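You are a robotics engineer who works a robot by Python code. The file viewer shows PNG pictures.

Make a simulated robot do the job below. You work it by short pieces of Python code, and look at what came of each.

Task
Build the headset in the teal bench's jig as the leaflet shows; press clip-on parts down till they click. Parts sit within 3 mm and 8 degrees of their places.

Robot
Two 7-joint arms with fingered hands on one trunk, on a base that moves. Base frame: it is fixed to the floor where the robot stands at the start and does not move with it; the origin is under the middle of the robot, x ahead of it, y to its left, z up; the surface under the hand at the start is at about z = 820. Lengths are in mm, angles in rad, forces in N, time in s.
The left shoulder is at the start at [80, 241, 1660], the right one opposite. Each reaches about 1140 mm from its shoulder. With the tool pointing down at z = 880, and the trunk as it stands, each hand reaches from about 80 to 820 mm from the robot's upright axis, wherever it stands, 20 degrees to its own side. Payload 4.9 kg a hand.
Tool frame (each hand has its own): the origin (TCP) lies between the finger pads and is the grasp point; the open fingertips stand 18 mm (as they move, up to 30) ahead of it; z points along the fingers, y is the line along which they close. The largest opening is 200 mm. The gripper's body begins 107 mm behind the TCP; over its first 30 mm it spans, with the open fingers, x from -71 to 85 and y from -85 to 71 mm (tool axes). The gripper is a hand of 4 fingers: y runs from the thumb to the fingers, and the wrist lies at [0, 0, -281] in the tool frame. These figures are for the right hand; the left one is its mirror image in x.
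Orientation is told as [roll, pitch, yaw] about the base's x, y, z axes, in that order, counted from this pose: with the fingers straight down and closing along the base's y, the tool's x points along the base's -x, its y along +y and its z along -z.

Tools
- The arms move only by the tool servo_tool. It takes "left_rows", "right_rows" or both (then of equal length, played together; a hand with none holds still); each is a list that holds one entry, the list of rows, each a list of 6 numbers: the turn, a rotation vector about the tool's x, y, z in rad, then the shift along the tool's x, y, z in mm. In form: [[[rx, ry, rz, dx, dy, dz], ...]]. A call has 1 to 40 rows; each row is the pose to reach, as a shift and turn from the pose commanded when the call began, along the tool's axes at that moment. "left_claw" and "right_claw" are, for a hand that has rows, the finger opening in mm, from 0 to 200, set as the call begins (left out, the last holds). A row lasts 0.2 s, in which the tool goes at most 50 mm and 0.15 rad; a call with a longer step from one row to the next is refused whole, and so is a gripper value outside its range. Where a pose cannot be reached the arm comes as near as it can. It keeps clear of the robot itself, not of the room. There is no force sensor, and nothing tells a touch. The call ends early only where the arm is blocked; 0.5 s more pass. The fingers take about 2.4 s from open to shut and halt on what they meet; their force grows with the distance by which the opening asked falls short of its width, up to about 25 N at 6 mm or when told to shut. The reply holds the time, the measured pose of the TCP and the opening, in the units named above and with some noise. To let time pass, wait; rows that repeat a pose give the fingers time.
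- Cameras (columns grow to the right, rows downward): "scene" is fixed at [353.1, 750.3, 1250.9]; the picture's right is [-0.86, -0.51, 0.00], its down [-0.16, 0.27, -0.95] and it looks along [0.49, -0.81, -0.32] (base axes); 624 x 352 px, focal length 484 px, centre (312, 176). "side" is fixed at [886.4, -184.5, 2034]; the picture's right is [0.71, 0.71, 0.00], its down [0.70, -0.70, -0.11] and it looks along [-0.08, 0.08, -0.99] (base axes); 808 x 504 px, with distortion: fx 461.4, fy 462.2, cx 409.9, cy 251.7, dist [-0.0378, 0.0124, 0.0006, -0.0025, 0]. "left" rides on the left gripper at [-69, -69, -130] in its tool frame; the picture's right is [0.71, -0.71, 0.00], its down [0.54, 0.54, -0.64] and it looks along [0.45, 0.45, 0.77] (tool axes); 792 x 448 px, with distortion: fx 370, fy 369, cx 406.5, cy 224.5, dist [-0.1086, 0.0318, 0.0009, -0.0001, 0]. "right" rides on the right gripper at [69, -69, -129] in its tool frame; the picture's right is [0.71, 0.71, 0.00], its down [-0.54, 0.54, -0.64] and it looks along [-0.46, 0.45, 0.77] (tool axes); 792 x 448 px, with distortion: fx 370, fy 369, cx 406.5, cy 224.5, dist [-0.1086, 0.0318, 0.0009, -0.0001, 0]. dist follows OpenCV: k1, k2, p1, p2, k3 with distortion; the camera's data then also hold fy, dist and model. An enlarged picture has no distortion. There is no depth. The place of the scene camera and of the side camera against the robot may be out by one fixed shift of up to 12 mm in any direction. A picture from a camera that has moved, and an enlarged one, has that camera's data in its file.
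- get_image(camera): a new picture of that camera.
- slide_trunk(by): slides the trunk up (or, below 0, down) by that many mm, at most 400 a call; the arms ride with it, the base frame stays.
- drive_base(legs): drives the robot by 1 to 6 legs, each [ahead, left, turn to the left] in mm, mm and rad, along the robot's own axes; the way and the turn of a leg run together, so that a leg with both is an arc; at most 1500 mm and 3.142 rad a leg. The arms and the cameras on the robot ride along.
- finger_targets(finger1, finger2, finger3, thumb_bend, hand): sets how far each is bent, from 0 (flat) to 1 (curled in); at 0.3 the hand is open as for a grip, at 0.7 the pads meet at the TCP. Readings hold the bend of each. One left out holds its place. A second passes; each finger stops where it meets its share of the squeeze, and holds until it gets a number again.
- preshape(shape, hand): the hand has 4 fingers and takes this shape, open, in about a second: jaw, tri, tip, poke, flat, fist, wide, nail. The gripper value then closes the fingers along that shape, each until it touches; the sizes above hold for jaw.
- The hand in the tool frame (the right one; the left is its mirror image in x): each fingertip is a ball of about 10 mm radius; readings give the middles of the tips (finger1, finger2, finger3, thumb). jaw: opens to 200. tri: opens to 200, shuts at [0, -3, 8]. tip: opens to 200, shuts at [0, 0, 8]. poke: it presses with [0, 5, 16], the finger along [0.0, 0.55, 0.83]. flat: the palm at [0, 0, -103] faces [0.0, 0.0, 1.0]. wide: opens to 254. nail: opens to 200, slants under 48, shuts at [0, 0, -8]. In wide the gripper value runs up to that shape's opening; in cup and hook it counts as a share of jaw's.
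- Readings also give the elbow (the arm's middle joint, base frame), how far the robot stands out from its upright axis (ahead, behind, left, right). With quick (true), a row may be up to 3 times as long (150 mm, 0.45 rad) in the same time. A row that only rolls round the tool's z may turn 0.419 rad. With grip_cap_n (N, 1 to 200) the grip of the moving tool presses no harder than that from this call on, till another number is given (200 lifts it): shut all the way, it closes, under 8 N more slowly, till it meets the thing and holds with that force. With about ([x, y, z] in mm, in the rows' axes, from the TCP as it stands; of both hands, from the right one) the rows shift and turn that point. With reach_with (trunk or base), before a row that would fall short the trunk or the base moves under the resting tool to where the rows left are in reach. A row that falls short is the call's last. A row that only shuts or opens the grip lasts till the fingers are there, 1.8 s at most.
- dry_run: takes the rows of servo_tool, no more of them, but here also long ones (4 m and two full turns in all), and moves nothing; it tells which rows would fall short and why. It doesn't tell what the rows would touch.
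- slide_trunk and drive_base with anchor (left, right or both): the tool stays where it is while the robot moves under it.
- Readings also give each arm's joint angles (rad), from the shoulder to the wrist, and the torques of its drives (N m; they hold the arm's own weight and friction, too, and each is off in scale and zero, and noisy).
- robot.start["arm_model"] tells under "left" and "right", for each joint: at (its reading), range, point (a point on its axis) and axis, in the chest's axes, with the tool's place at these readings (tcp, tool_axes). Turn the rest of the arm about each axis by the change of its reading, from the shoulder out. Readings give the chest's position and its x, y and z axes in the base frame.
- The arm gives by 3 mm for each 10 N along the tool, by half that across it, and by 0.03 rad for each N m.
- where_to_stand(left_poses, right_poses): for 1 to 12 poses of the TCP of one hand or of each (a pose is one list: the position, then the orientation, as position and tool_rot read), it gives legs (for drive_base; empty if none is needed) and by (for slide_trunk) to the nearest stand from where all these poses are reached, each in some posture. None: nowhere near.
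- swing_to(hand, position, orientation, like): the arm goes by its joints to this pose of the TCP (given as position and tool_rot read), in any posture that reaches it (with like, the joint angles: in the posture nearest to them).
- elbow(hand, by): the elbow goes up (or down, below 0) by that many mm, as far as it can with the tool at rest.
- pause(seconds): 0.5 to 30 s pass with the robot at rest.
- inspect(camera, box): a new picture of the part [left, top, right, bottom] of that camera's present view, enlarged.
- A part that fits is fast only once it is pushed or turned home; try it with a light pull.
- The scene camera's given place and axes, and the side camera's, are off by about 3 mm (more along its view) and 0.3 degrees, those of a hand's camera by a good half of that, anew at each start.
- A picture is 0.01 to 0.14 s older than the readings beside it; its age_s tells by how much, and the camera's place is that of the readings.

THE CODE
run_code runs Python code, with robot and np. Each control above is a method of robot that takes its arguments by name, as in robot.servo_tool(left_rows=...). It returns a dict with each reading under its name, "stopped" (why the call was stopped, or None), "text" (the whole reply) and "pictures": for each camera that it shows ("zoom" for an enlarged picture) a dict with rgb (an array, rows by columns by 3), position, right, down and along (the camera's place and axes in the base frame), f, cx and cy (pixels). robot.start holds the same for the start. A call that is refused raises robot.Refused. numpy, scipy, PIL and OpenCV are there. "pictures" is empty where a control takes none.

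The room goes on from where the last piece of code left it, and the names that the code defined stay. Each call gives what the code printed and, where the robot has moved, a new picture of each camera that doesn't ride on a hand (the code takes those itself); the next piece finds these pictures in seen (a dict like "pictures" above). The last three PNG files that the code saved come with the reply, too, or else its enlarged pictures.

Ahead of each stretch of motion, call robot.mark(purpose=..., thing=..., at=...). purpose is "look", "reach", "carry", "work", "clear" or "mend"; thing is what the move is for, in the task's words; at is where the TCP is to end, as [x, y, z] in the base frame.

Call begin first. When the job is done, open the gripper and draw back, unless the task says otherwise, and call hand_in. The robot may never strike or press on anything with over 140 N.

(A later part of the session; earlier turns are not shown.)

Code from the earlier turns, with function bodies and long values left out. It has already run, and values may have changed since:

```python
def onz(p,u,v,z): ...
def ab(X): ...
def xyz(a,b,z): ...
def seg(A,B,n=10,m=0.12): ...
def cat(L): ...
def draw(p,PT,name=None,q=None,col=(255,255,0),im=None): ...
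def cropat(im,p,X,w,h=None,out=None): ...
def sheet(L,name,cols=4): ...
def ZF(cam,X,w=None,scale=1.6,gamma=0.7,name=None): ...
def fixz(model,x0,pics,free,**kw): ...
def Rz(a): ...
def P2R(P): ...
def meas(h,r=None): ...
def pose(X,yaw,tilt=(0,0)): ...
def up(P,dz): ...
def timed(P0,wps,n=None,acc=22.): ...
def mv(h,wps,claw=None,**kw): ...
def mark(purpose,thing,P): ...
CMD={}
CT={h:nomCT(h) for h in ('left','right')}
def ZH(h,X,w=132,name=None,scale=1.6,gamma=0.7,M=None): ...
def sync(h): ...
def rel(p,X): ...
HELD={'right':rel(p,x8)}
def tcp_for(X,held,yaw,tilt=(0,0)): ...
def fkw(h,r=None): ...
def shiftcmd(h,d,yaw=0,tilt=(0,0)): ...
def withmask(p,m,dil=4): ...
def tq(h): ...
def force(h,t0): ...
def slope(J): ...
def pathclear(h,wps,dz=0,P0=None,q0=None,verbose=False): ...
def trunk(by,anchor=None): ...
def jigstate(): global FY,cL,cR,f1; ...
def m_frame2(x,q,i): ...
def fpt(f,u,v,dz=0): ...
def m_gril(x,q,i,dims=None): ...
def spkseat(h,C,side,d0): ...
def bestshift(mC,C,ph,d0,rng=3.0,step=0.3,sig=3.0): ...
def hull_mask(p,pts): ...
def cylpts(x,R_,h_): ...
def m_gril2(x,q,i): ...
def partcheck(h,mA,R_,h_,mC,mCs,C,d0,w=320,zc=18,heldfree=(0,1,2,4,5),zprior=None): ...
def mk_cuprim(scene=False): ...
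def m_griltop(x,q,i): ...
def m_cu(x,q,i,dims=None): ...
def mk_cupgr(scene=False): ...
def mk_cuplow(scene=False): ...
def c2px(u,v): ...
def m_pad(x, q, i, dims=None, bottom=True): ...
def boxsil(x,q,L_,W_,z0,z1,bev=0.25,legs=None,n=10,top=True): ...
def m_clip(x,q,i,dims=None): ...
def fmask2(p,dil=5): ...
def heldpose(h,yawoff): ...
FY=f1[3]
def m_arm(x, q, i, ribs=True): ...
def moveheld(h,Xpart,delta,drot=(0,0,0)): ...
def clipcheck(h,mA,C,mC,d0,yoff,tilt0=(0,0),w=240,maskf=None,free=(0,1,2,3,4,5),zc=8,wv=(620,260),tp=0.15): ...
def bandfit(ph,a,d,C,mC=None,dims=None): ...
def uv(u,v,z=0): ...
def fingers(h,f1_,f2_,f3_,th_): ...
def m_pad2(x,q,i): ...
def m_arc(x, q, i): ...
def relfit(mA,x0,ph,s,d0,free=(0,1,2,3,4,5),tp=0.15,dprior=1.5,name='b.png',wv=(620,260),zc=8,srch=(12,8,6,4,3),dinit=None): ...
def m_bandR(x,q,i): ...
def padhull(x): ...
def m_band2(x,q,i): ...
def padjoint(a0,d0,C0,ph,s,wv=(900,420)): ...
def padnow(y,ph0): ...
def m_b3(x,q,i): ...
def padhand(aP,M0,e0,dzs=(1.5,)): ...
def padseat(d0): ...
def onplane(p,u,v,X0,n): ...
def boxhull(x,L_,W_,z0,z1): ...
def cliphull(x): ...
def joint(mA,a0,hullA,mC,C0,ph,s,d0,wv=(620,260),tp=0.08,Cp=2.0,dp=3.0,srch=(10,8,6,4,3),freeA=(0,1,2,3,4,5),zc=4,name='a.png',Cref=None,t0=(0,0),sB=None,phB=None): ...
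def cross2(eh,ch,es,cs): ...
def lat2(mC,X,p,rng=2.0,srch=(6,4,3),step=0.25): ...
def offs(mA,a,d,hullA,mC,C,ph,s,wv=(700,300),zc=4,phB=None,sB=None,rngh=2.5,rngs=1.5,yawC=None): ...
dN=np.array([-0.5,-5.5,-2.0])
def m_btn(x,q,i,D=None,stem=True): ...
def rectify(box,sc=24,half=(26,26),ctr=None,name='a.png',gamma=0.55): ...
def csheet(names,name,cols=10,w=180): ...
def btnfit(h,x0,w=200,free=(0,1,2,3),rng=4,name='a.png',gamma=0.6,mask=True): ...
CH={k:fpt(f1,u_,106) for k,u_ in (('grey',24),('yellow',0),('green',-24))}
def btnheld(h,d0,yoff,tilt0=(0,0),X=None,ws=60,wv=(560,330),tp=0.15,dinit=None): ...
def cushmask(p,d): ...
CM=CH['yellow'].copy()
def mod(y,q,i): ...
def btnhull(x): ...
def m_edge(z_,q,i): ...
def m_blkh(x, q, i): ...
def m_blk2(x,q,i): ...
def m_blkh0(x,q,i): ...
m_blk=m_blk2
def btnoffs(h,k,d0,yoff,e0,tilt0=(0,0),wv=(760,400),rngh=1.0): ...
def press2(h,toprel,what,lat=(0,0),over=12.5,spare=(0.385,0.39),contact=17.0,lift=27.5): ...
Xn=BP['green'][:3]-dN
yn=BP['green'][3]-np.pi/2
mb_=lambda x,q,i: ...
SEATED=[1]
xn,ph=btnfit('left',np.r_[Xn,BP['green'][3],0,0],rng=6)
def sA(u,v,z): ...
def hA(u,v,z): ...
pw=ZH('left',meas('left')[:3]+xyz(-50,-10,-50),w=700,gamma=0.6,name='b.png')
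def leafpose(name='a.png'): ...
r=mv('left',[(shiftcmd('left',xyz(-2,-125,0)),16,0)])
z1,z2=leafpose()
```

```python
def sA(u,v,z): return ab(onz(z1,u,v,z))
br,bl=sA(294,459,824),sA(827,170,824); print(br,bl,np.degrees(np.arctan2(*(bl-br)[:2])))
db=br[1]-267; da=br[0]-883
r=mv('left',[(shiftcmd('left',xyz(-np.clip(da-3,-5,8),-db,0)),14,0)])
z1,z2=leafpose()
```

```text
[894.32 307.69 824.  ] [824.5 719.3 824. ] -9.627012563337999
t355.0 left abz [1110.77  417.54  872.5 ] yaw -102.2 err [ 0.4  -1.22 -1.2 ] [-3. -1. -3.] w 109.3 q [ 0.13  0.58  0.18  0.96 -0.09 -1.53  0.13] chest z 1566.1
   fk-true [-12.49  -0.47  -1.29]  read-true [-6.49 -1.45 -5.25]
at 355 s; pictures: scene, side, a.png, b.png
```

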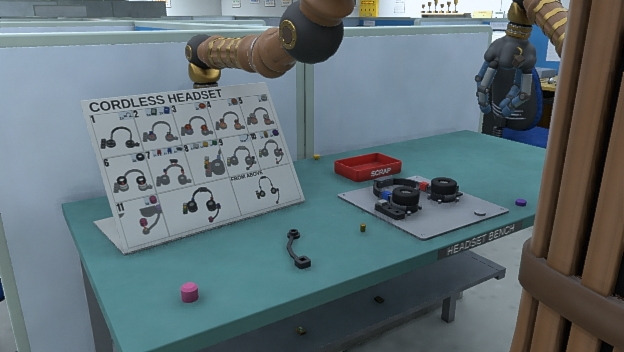

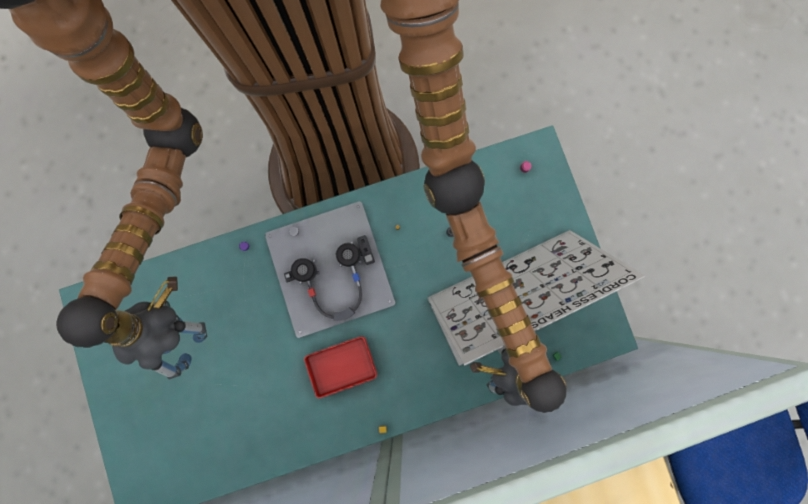

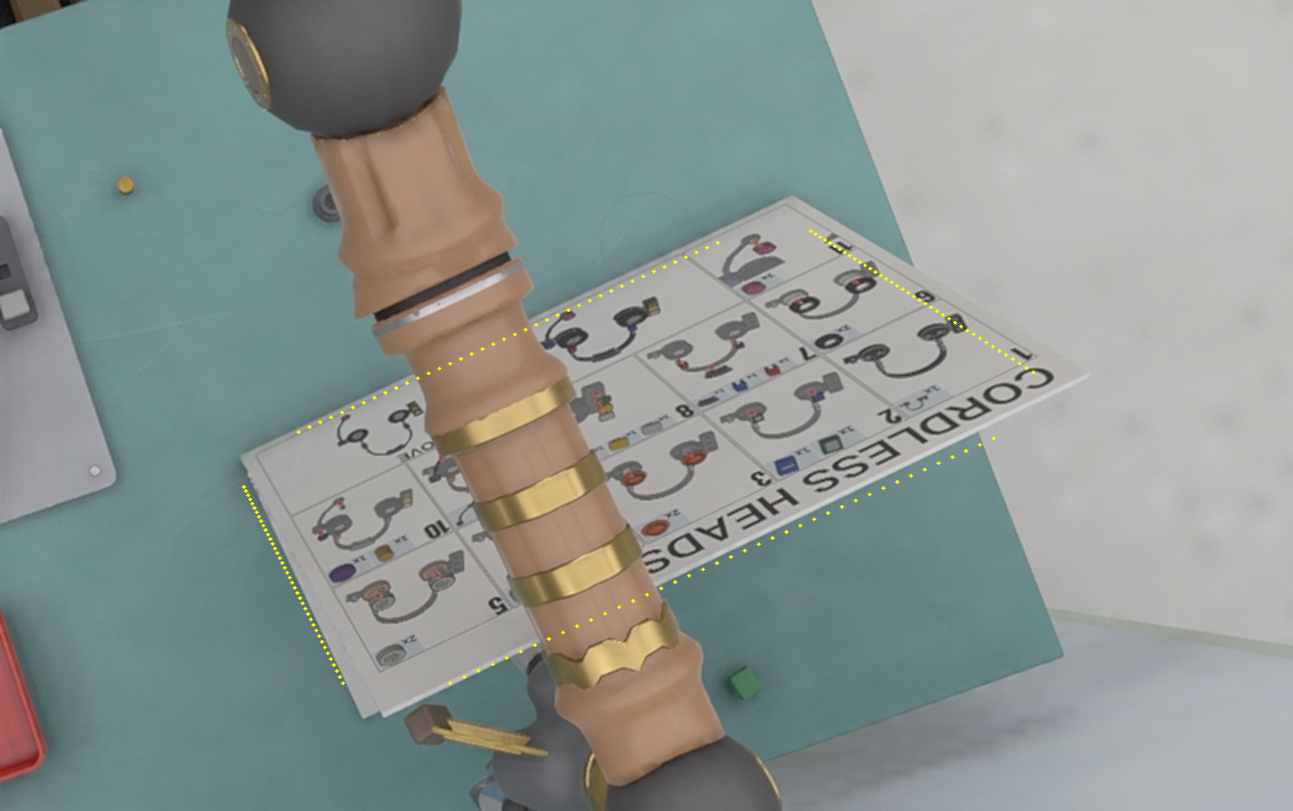

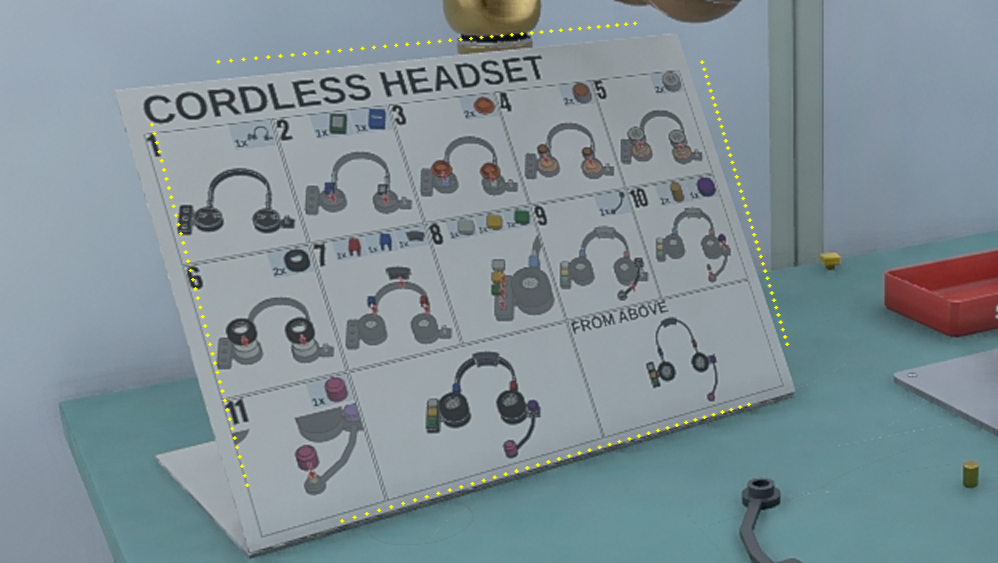

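```python
br,bl=sA(241,457,824),sA(792,196,824); print(br,bl,np.degrees(np.arctan2(*(bl-br)[:2])))
Xn=xn[:3]+(ph['position']-xn[:3])*(2.5/(ph['position'][2]-xn[2])); print(ab(Xn))
sync('left'); HN=pose(Xn+[0,0,44]+xyz(-1,2.5,0),xn[3]-np.pi/2 if abs(xn[3]-np.pi/2-yn)<1 else yn); print(np.degrees(HN[5]))
mark('reach','green button',Xn+[0,0,21])
r=mv('left',[(up(HN,5),30,6),(HN,10,0)],grip_cap_n=10.0)
xn,ph=btnfit('left',np.r_[Xn,xn[3],0,0],rng=5)
```

```text
[881.62 274.23 824.  ] [833.72 690.08 824.  ] -6.570603154710086
[1128.07  547.88  820.05]
-101.57506358608914
t357.3 left abz [1128.99  550.65  866.3 ] yaw -101.6 err [ 1.84 -0.6   2.25] [-3. -4. -0.] w 109.4 q [ 0.33  0.72  0.19  0.69 -0.12 -1.4  -0.03] chest z 1565.4
   fk-true [-8.28  0.01  0.54]  read-true [-4.57 -1.18 -3.  ]
  fit n=41 med=0.33 px inl=1.00
rel [-0.96 -0.89 48.1 ] yaw rel 89.8 x [1255.2   -8.4  818.2] tilt [0. 0.]
at 357 s; pictures: scene, side, a.png
```

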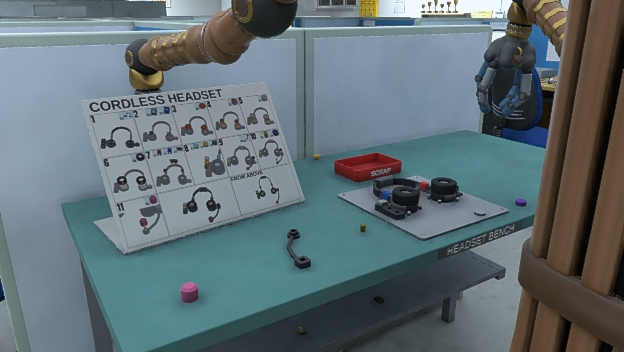

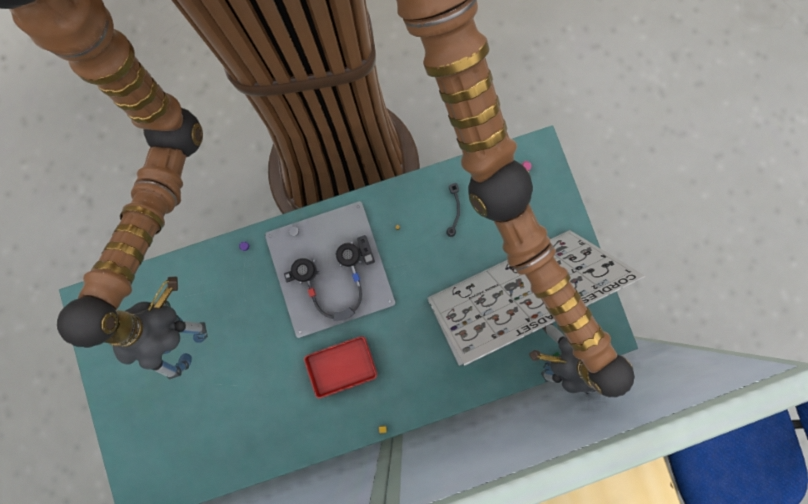

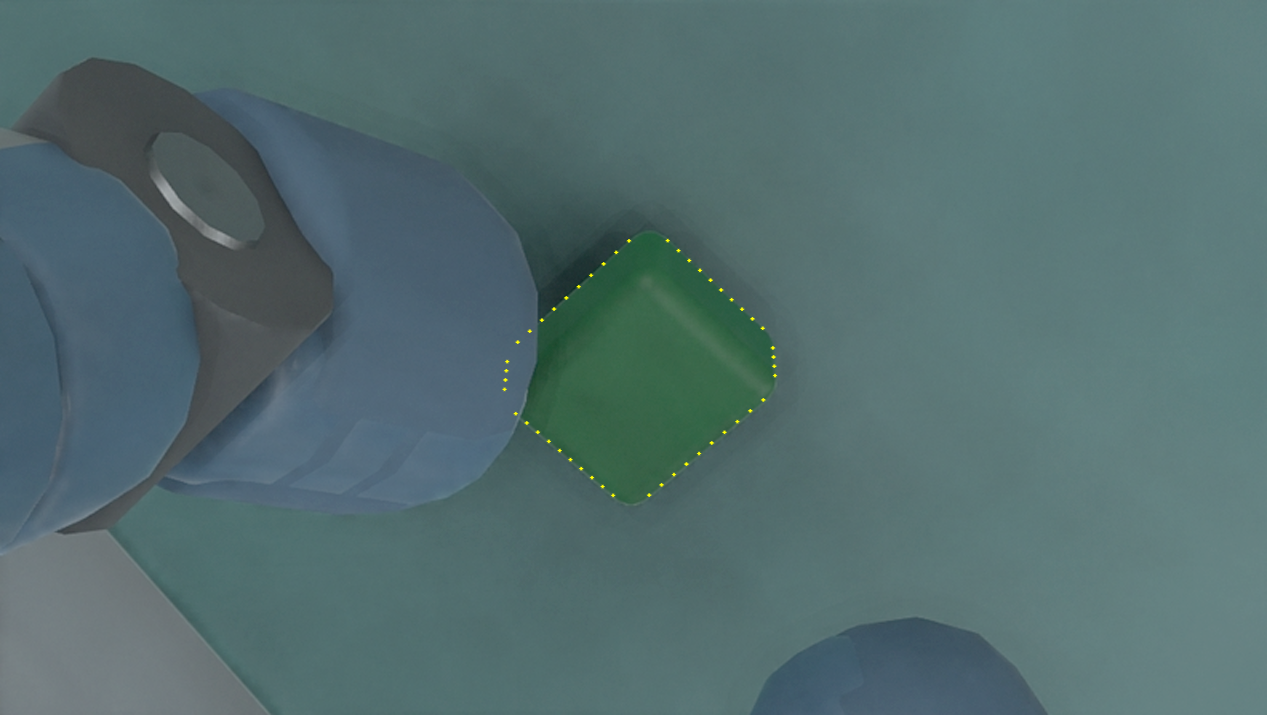

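```python
F0=fkw('left'); t0L=tq('left')
r=mv('left',[(shiftcmd('left',P2R(CMD['left'])@np.array([-0.6,-1.6,26.3])),6,0)])
print('fk',P2R(CMD['left']).T@(fkw('left')-F0)[:3],tq('left')-t0L,r['left_fingertips'])
xn,ph=btnfit('left',xn,rng=4)
```

```text
t358.7 left abz [1127.02  550.35  839.4 ] yaw -101.5 err [1.63 0.26 1.65] [-2. -2.  1.] w 109.4 q [ 0.34  0.76  0.18  0.56 -0.13 -1.31 -0.02] chest z 1565.5
   fk-true [-9.99 -0.91 -0.94]  read-true [-5.14 -0.5  -3.6 ]
fk [-1.05 -3.5  27.79] [ 0.17 -0.5  -0.26 -1.37  0.04  0.12 -0.03] [[-24.7, -0.1, 8.2], [0.1, 47.3, 8.0], [24.4, -0.4, 8.1], [0.3, -121.8, 3.8]]
  fit n=48 med=0.19 px inl=0.96
rel [-0.16  1.02 20.02] yaw rel 89.6 x [1255.2    -7.31  819.38] tilt [0. 0.]
at 359 s; pictures: scene, side, a.png
```

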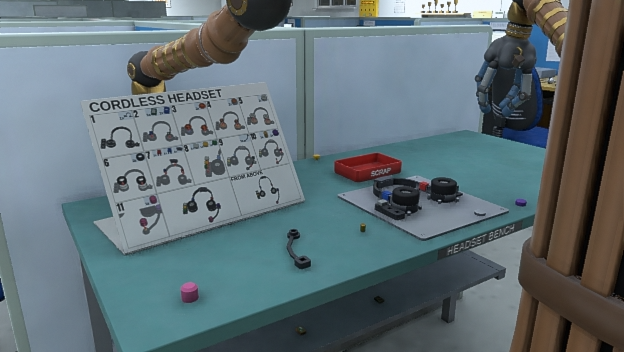

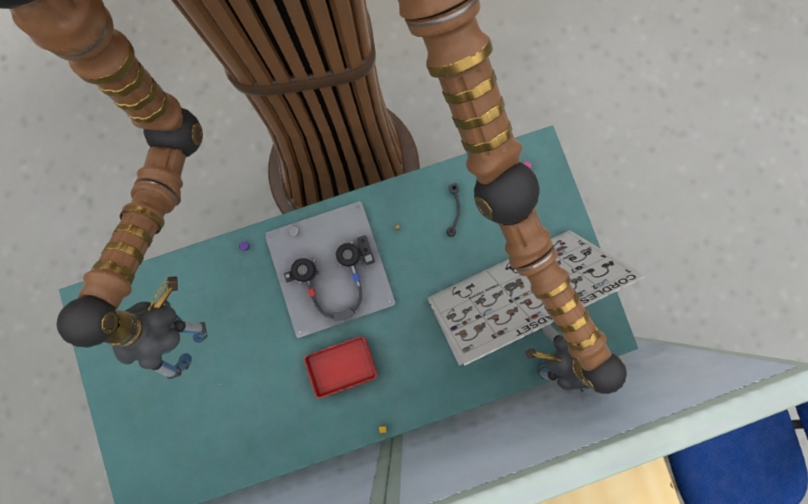

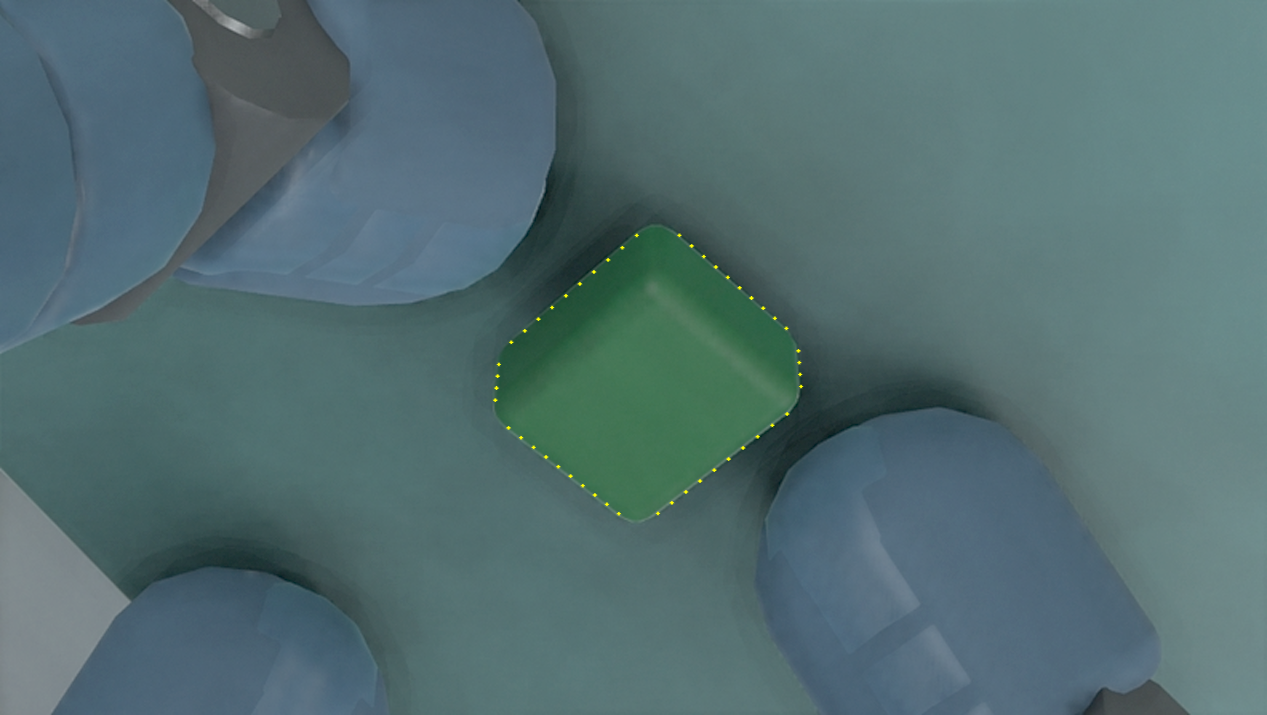

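```python
F0=fkw('left')
r=mv('left',[(shiftcmd('left',P2R(CMD['left'])@np.array([0,0.5,-1.2])),4,0)])
print('fk',P2R(CMD['left']).T@(fkw('left')-F0)[:3])
xn,ph=btnfit('left',xn,rng=3); rr=rel(ph,xn[:3])
if rr[2]<22.0 and abs(rr[0])<1.5 and abs(rr[1])<2.5:
    r=fingers('left',0.70,0.55,0.70,0.27)
    xn,ph=btnfit('left',xn,rng=2)
```

```text
t359.3 left abz [1126.17  550.04  839.1 ] yaw -101.6 err [0.24 0.46 0.15] [-2. -2. -0.] w 109.4 q [ 0.34  0.76  0.18  0.56 -0.13 -1.31 -0.03] chest z 1565.4
   fk-true [-10.61   0.67  -1.63]  read-true [-6.48 -0.93 -5.1 ]
fk [ 1.68  0.31 -0.51]
  fit n=48 med=0.22 px inl=0.90
rel [-1.03  1.1  20.06] yaw rel 89.7 x [1254.2    -8.08  819.04] tilt [0. 0.]
t360.6 [[-17.3, 0.2, 8.7], [0.0, 47.4, 7.6], [17.4, 0.2, 8.7], [-0.3, -123.4, 2.6]] [0.67, 0.55, 0.67, 0.31]
  fit n=31 med=0.09 px inl=1.00
rel [-0.13  1.17 20.81] yaw rel 89.3 x [1254.61   -7.3   819.09] tilt [0. 0.]
at 361 s; pictures: scene, side, a.png
```

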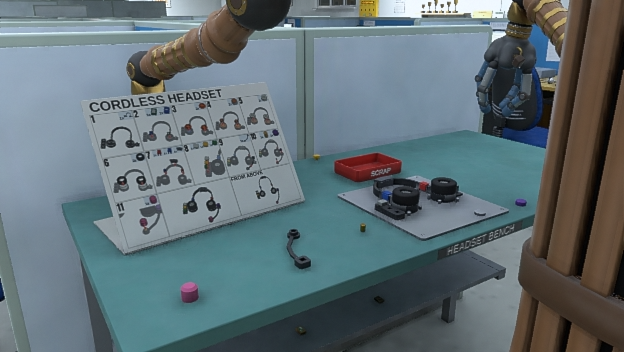

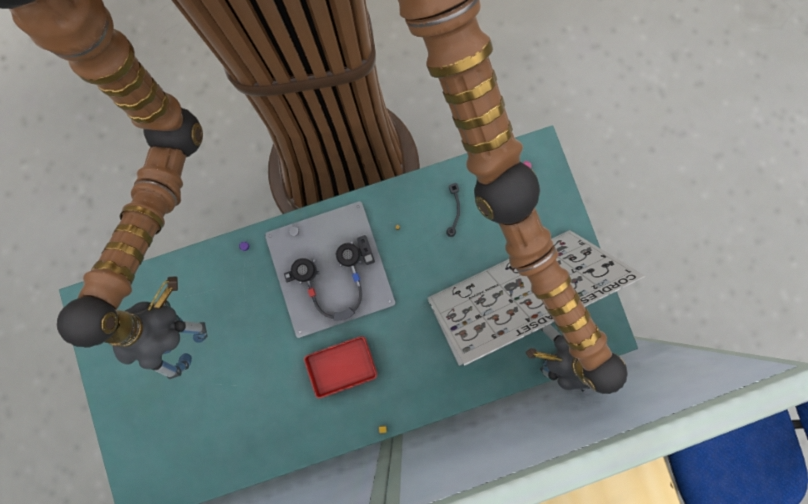

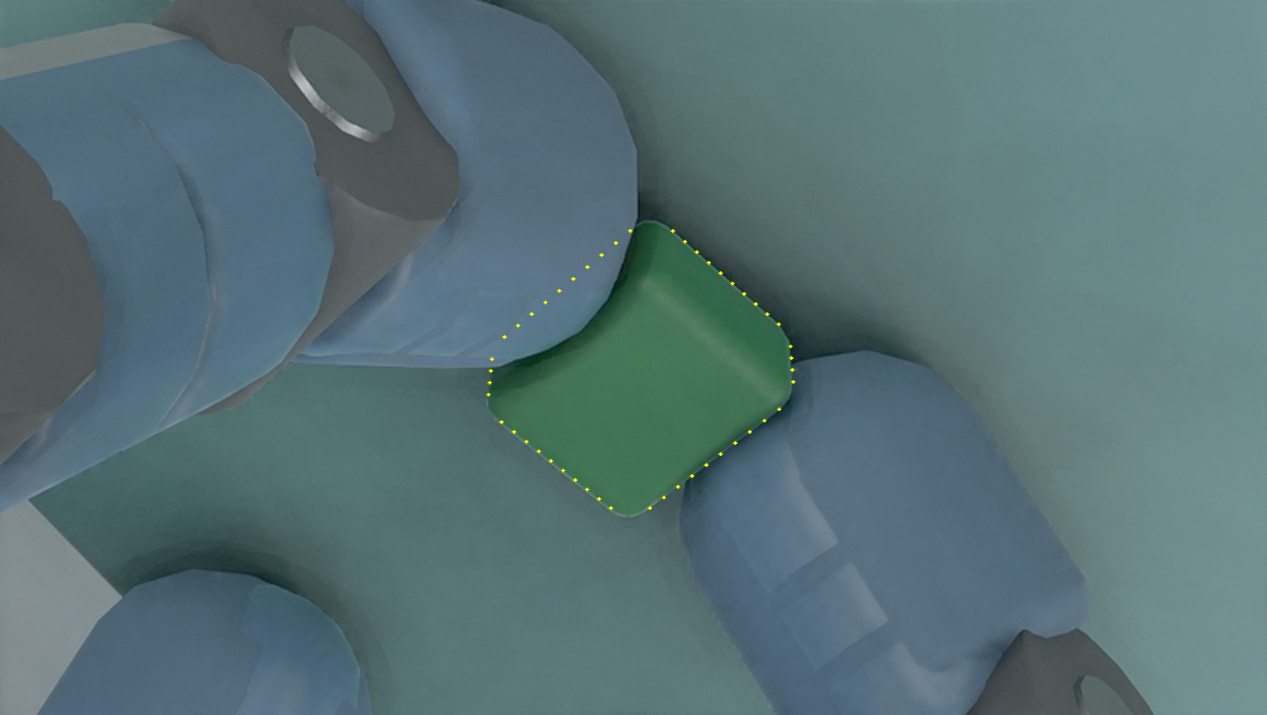

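```python
mark('carry','green button',CH['green']+[0,0,25])
r=mv('left',[(up(CMD['left'],3),1.5,0),(up(CMD['left'],12),4,0)])
print(r['left_fingertips'])
HELD['left']=np.array([-0.2,1.0,23.5]); yoffL=np.radians(89.3)
xn,ph=btnfit('left',heldpose('left',yoffL),rng=3,free=(0,1,2,3))
```

```text
t362.0 left abz [1127.64  548.42  851.3 ] yaw -101.6 err [ 0.84 -1.64  0.35] [-2.  0. -0.] w 110.1 q [ 0.33  0.74  0.19  0.63 -0.12 -1.36 -0.03] chest z 1565.4
   fk-true [-9.71 -0.78 -1.01]  read-true [-5.01 -2.55 -4.9 ]
[[-16.7, -0.2, 10.9], [-0.1, 46.9, 8.6], [17.5, -0.2, 9.8], [-0.3, -123.4, 2.6]]
  fit n=30 med=0.30 px inl=0.80
rel [ 0.23  1.71 23.75] yaw rel 88.8 x [1255.61   -9.06  827.55] tilt [0. 0.]
at 362 s; pictures: scene, side, a.png
```

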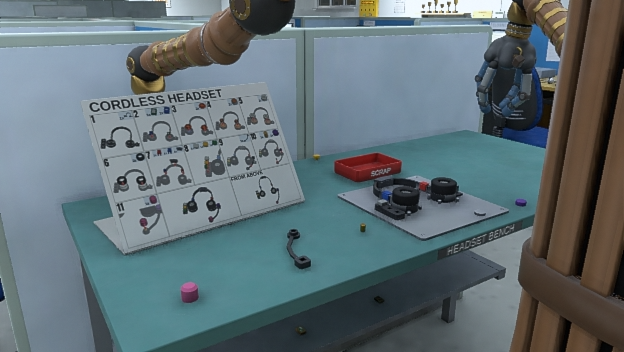

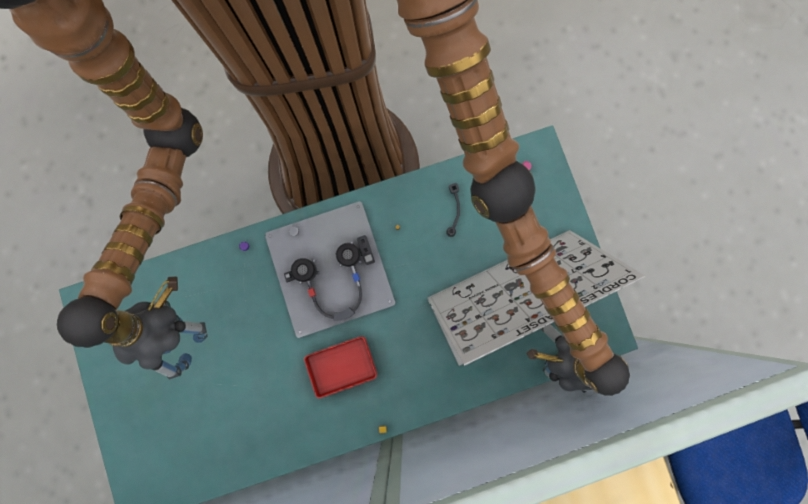

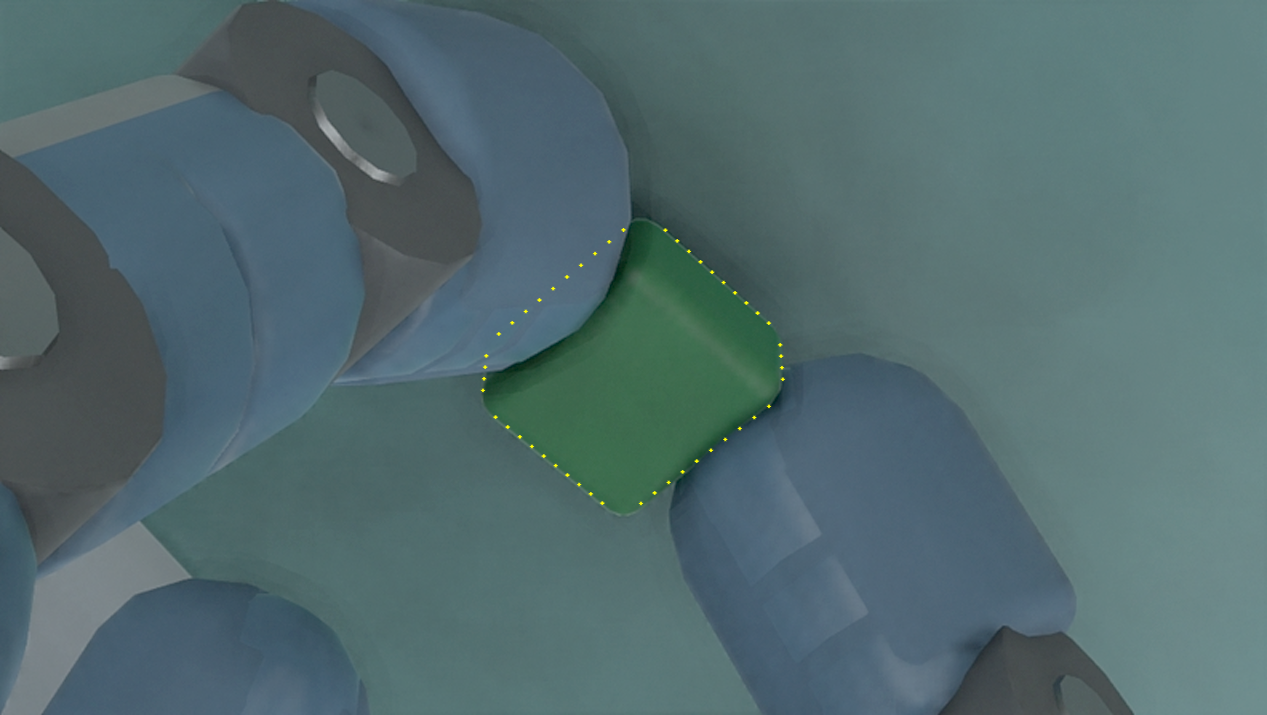

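```python
HELD['left']=rel(ph,xn[:3]); yoffL=(xn[3]-ph['M'][5])%np.pi
sync('left')
yawT=FY+np.pi/2-yoffL; dB=np.array([-2.3,-5.6,-2.3])
T=tcp_for(CH['green']-dB+[0,0,22],HELD['left'],yawT)
yc=np.radians(-48)
wL=[(pose(xyz(1123,540,880),np.radians(-88)),14,12),(pose(xyz(1118,505,892),yc),25,20),(pose(xyz(1116,150,900),yc),40,60),(pose(xyz(930,115,910),np.radians(-40)),45,60),(up(T,24),40,15),(T,10,0)]
q=pathclear('left',wL); print(ab(T[:3]),np.degrees(T[5]))
# thumb against the gussets
G0=xyz(881.6,274.2,0); gdp=xyz(np.cos(np.radians(6.57)),np.sin(np.radians(6.57)),0); gal=xyz(-np.sin(np.radians(6.57)),np.cos(np.radians(6.57)),0)
GP=np.array([G0+gal*al+gdp*dp+[0,0,z_] for al in (81,85,328) for z_ in np.arange(826,1040,6) for dp in np.arange((z_-824)*0.55,183-(z_-826)*0.287,5)])
worst=1e9
for P in timed(CMD['left'],wL):
    R=P2R(P); pts=[P[:3]+dN+R@np.array(v) for v in ([0,-124,3],[0,-118,-20],[0,-105,-50],[0,-80,-80],[0,-55,-105])]+[P[:3]+dN+R@CT['left'][0]]
    dm=[np.linalg.norm(GP-p_,axis=1).min()-k for p_,k in zip(pts,(13,13,14,14,16,25))]; 
    if min(dm)<40: print(ab(P[:3]).round(),round(np.degrees(P[5])),np.round(dm))
```

```text
35 rows {'fore': 34, 'wrist': 79, 'neck': 42, 'hand': 23, 'cam': 86, 'wall_hand': 20, 'wall_cam': 40, '-err': -0.0} q [-0.7  -0.24  0.15  2.02  0.04 -1.78  2.33]
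[686.58 165.34 886.35] -24.348243343787566
[1120.  521.  886.] -67 [ 32.  39.  54.  83. 110. 108.]
[1120.  517.  888.] -62 [ 23.  32.  49.  79. 107. 114.]
[1119.  511.  889.] -57 [ 17.  28.  46.  76. 103. 120.]
[1118.  502.  891.] -52 [ 19.  29.  45.  73.  99. 127.]
[1118.  474.  893.] -48 [ 30.  35.  45.  65.  86. 130.]
at 362 s; pictures: none, as the robot has not moved
```

```python
mark('carry','green button',up(T,-22))
r=mv('left',wL)
print(r['left_fingertips'],r['stopped'])
a_,dL,e,yoffL=btnoffs('left',-1,dB,yoffL,(0,0,23),wv=(1100,520),rngh=3.0)
```

```text
t370.1 left abz [686.99 165.08 886.7 ] yaw -24.4 err [ 0.25 -0.41  0.35] [ 0.  3. -0.] w 110.1 q [-0.74 -0.26  0.18  2.03  0.05 -1.78  2.34] chest z 1565.3
   fk-true [-10.88  -2.27  -3.84]  read-true [-4.6  -2.81 -4.55]
[[-16.7, -0.2, 10.9], [-0.1, 46.9, 8.6], [17.5, -0.2, 9.8], [-0.3, -123.4, 2.6]] None
  fit n=65 med=0.36 px inl=0.92
rel [ 0.9   1.75 24.08] yaw-FY 92.3 tilt about u,v [-0.5   3.19] d [-1.71 -5.44 -0.51]
  fit n=72 med=0.63 px inl=0.88
  fit n=116 med=0.50 px inl=0.90
stem-hole uvz [-2.43  0.49 24.47] gap 0.05 | hand [-2.36  0.38 24.65] scene [-0.78 -1.09 23.58]
at 370 s; pictures: scene, side, b.png, a.png
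```

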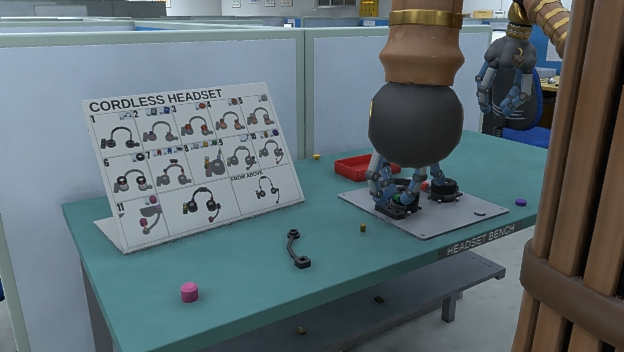

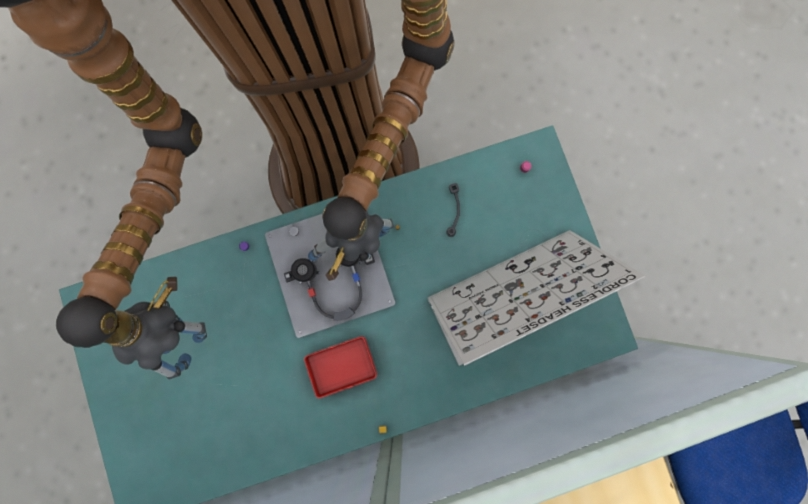

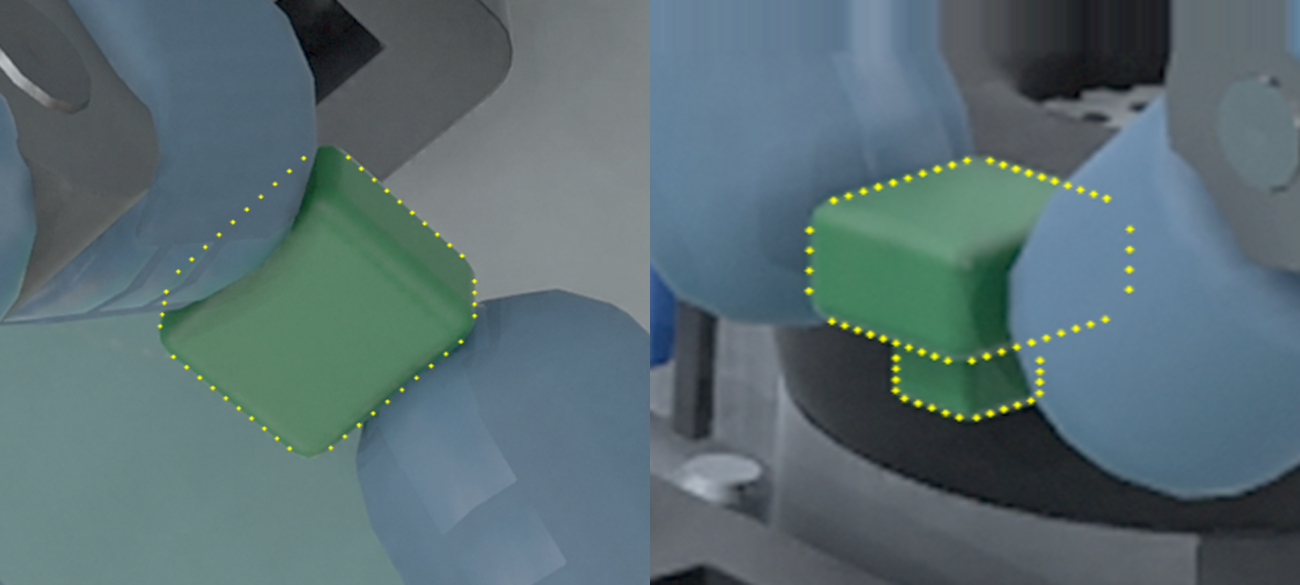

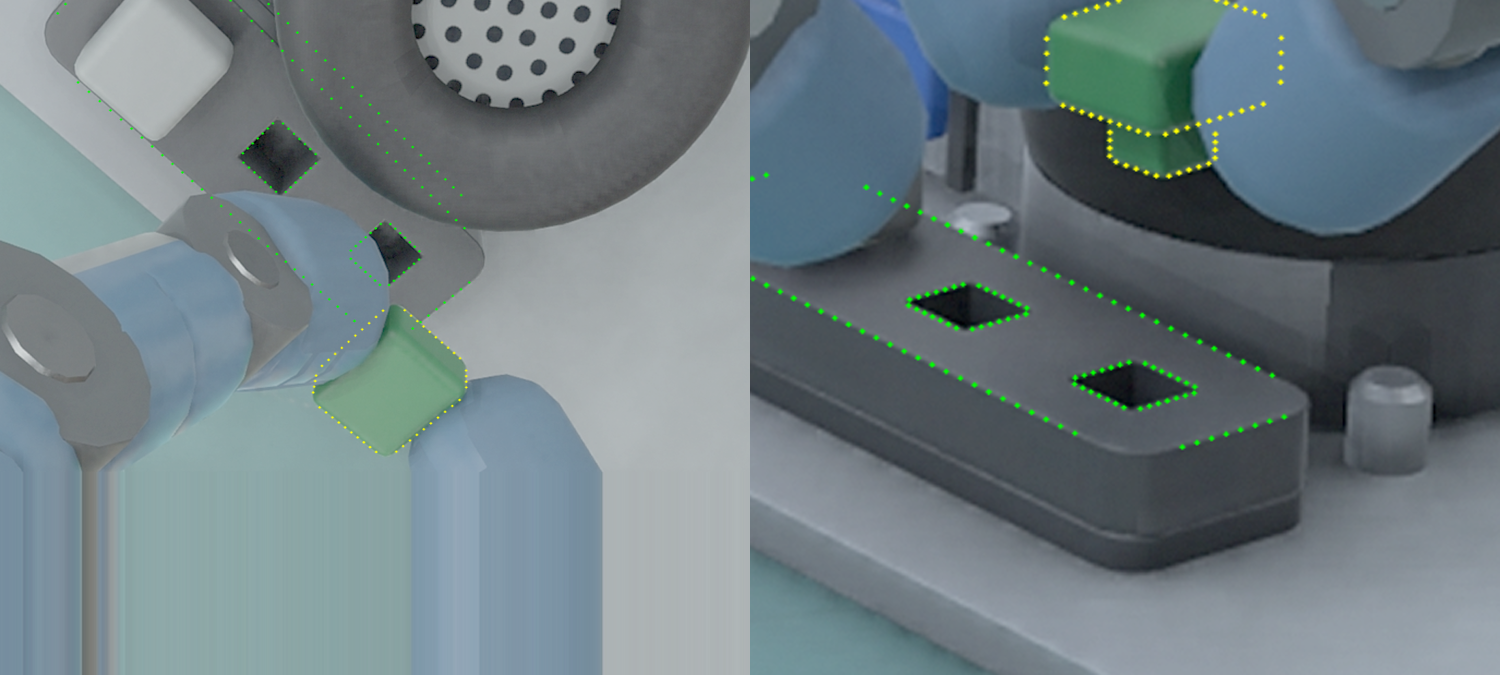

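```python
F0=fkw('left'); t0L=tq('left')
Q=moveheld('left',a_,-e+[0,0,3.2],(0,0,np.radians(-2.0))); Q1=Q.copy(); Q1[2]=CMD['left'][2]-8
r=mv('left',[(Q1,6,3),(Q,6,0)])
df=Rz(FY).T@(fkw('left')-F0)[:3]; print('fk',df,force('left',t0L),r['left_fingertips'])
a_,dL,e,yoffL=btnoffs('left',-1,dL,yoffL,Rz(FY).T@e+df,tilt0=a_[4:6],rngh=1.8)
```

```text
t371.4 left abz [686.71 164.5  865.9 ] yaw -26.2 err [-2.16  0.68  0.82] [0. 0. 3.] w 110.1 q [-0.78 -0.26  0.21  1.99  0.05 -1.73  2.32] chest z 1565.0
   fk-true [-11.45  -2.13  -2.26]  read-true [-7.24 -2.9  -4.07]
fk [  1.8   -0.38 -19.69] (np.float64(1.1815357912126487), array([-0.55,  1.09,  1.92])) [[-16.7, -0.2, 10.9], [-0.1, 46.9, 8.6], [17.5, -0.2, 9.8], [-0.3, -123.4, 2.6]]
  fit n=61 med=0.31 px inl=0.98
rel [ 0.11  0.77 22.57] yaw-FY 89.8 tilt about u,v [-1.03  2.56] d [-0.71 -4.39 -1.36]
  fit n=31 med=0.67 px inl=0.77
  fit n=68 med=0.66 px inl=0.75
stem-hole uvz [-1.4  -0.23  4.22] gap 0.35 | hand [-1.28 -0.6   4.74] scene [ 0.12 -1.47  3.42]
at 371 s; pictures: scene, side, b.png, a.png
```

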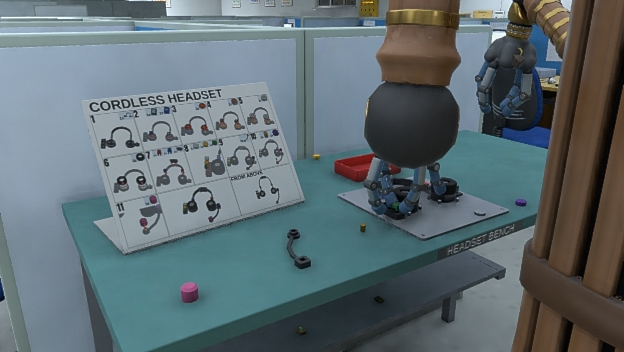

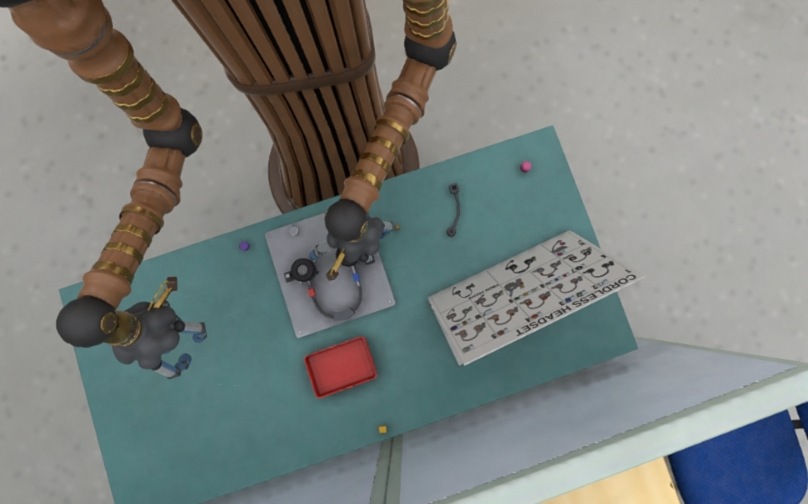

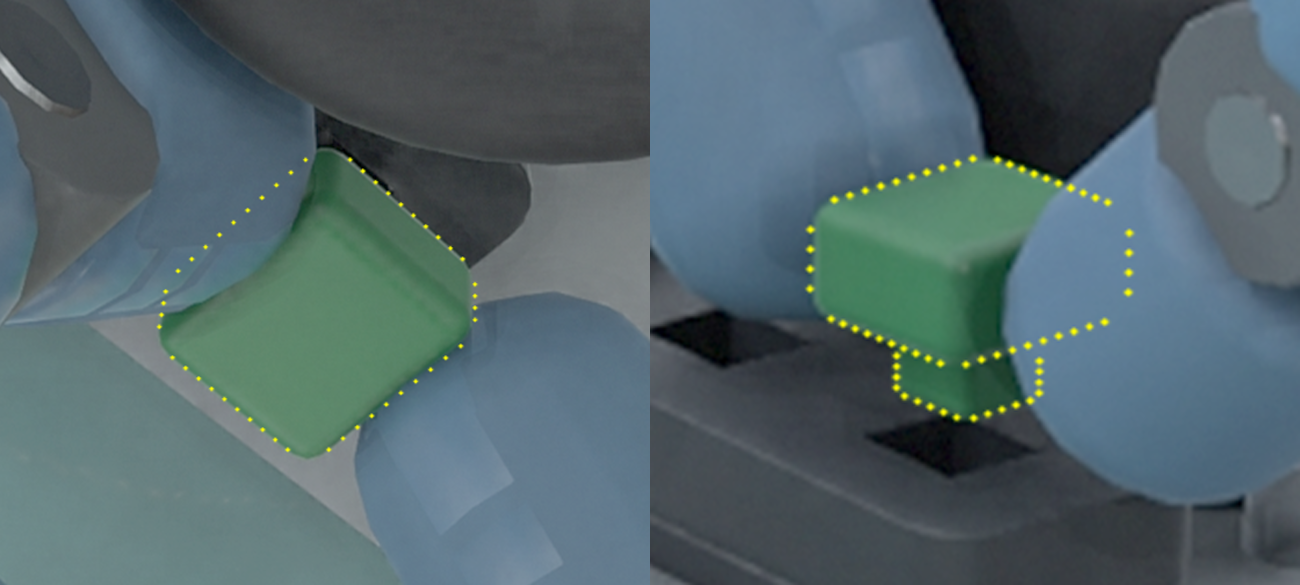

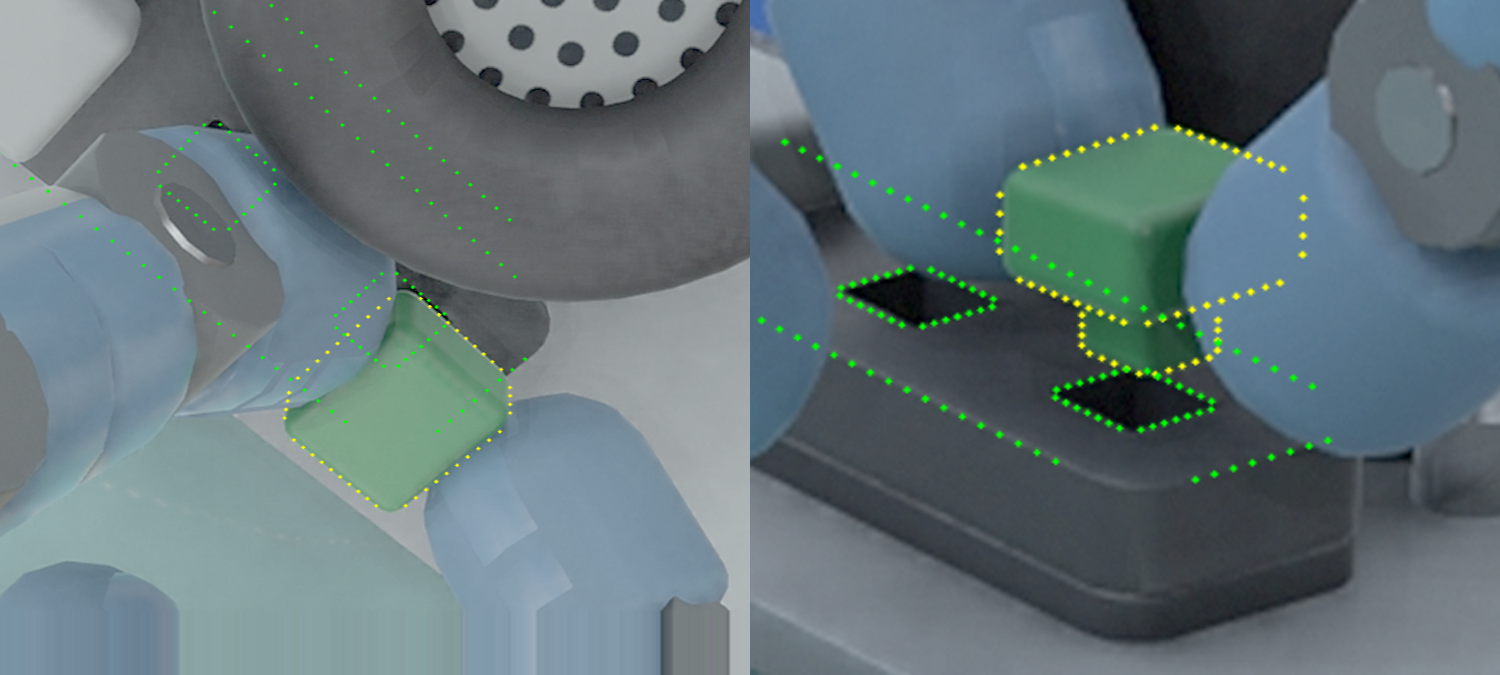

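```python
def m_ref(x,q,i):
    """block plus seated buttons"""
    L=[m_blk(x,q,i)]
    for kk in SEATED: L.append(m_btn(np.r_[x[:3]+Rz(x[3])@np.array([24*kk,0,-5.6]),x[3]+np.pi/2,0,0],q,i,stem=False))
    return cat(L)
def fmask3(p,dil=5):
    """blue pads, and grey knuckles next to them, from the finger model"""
    fmask2(p,dil); return p
def btnoffs(h,k,d0,yoff,e0,tilt0=(0,0),wv=(1000,400),rngh=1.2,relz=None,w=330):
    C=CM+uv(24*k,0,0)
    a,d,ph,s=btnheld(h,d0,yoff,tilt0,X=C+uv(-8*k,0,6),ws=66)
    if relz is not None:
        v=a[:3]-ph['position']; sh=v*(relz-rel(ph,a[:3])[2])/(-v[2]); a[:3]+=sh; d=d-sh
    aS=np.r_[a[:3]+d,a[3:]]; C0=a[:3]-uv(*e0)-uv(24*k,0,0)
    phB=fmask2(ZH(h,C0+uv(6*k,0,0),w=w,gamma=0.42,M=ph['M']))
    qh=withmask(withmask(phB,hull_mask(phB,btnhull(a)),2),cushmask(phB,CM-C0),3); qs=withmask(s,hull_mask(s,btnhull(aS)),2)
    Ch=lat2(m_ref,np.r_[C0,FY],qh,rng=rngh,srch=(6,4,3),step=0.2); Ch=fixz(m_ref,Ch,[qh],(0,1,2,3),srch=(4,3)); Cs=lat2(m_ref,np.r_[CM,FY],qs,rng=0.75)
    Hh=Ch[:3]+Rz(Ch[3])@np.array([24*k,0,0]); Hs=Cs[:3]+uv(24*k,0,0)
    e,gap=cross2(a[:3]-Hh,a[:3]-ph['position'],aS[:3]-Hs,aS[:3]-s['position'])
    U=Rz(FY).T; print('stem-hole uvz',U@e,'gap %.2f'%gap,'| hand',U@(a[:3]-Hh),'scene',U@(aS[:3]-Hs),'yaw to block %.1f'%(np.degrees(a[3]-Ch[3])-90))
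    i1=draw(phB,m_ref(Ch,phB,0),col=(0,255,0),im=draw(phB,m_btn(a,phB,0))); i2=draw(s,m_ref(Cs,s,1),col=(0,255,0),im=draw(s,m_btn(aS,s,1)))
    sheet([cropat(i1,phB,Ch[:3],wv[0],wv[0]*.72,900),cropat(i2,s,C+uv(-4*k,0,4),wv[1],wv[1]*.72,900)],'a.png',2)
    HELD[h]=rel(ph,a[:3])
    return a,d,e,a[3]-ph['M'][5]
a_,dL,e,yoffL=btnoffs('left',-1,dL,yoffL,(-1.2,0,4.3),tilt0=a_[4:6],relz=23.7)
```

```text
fit n=71 med=0.28 px inl=0.97
rel [-0.3   0.8  22.56] yaw-FY 90.4 tilt about u,v [-0.88  3.37] d [-1.18 -4.12 -1.32]
  fit n=107 med=0.94 px inl=0.72
  fit n=104 med=0.43 px inl=0.88
  fit n=80 med=0.96 px inl=0.69
stem-hole uvz [-0.8  -0.09  3.95] gap 0.07 | hand [-1.25  0.44  2.89] scene [ 0.17 -1.09  3.38] yaw to block 0.7
at 371 s; pictures: b.png, a.png
```

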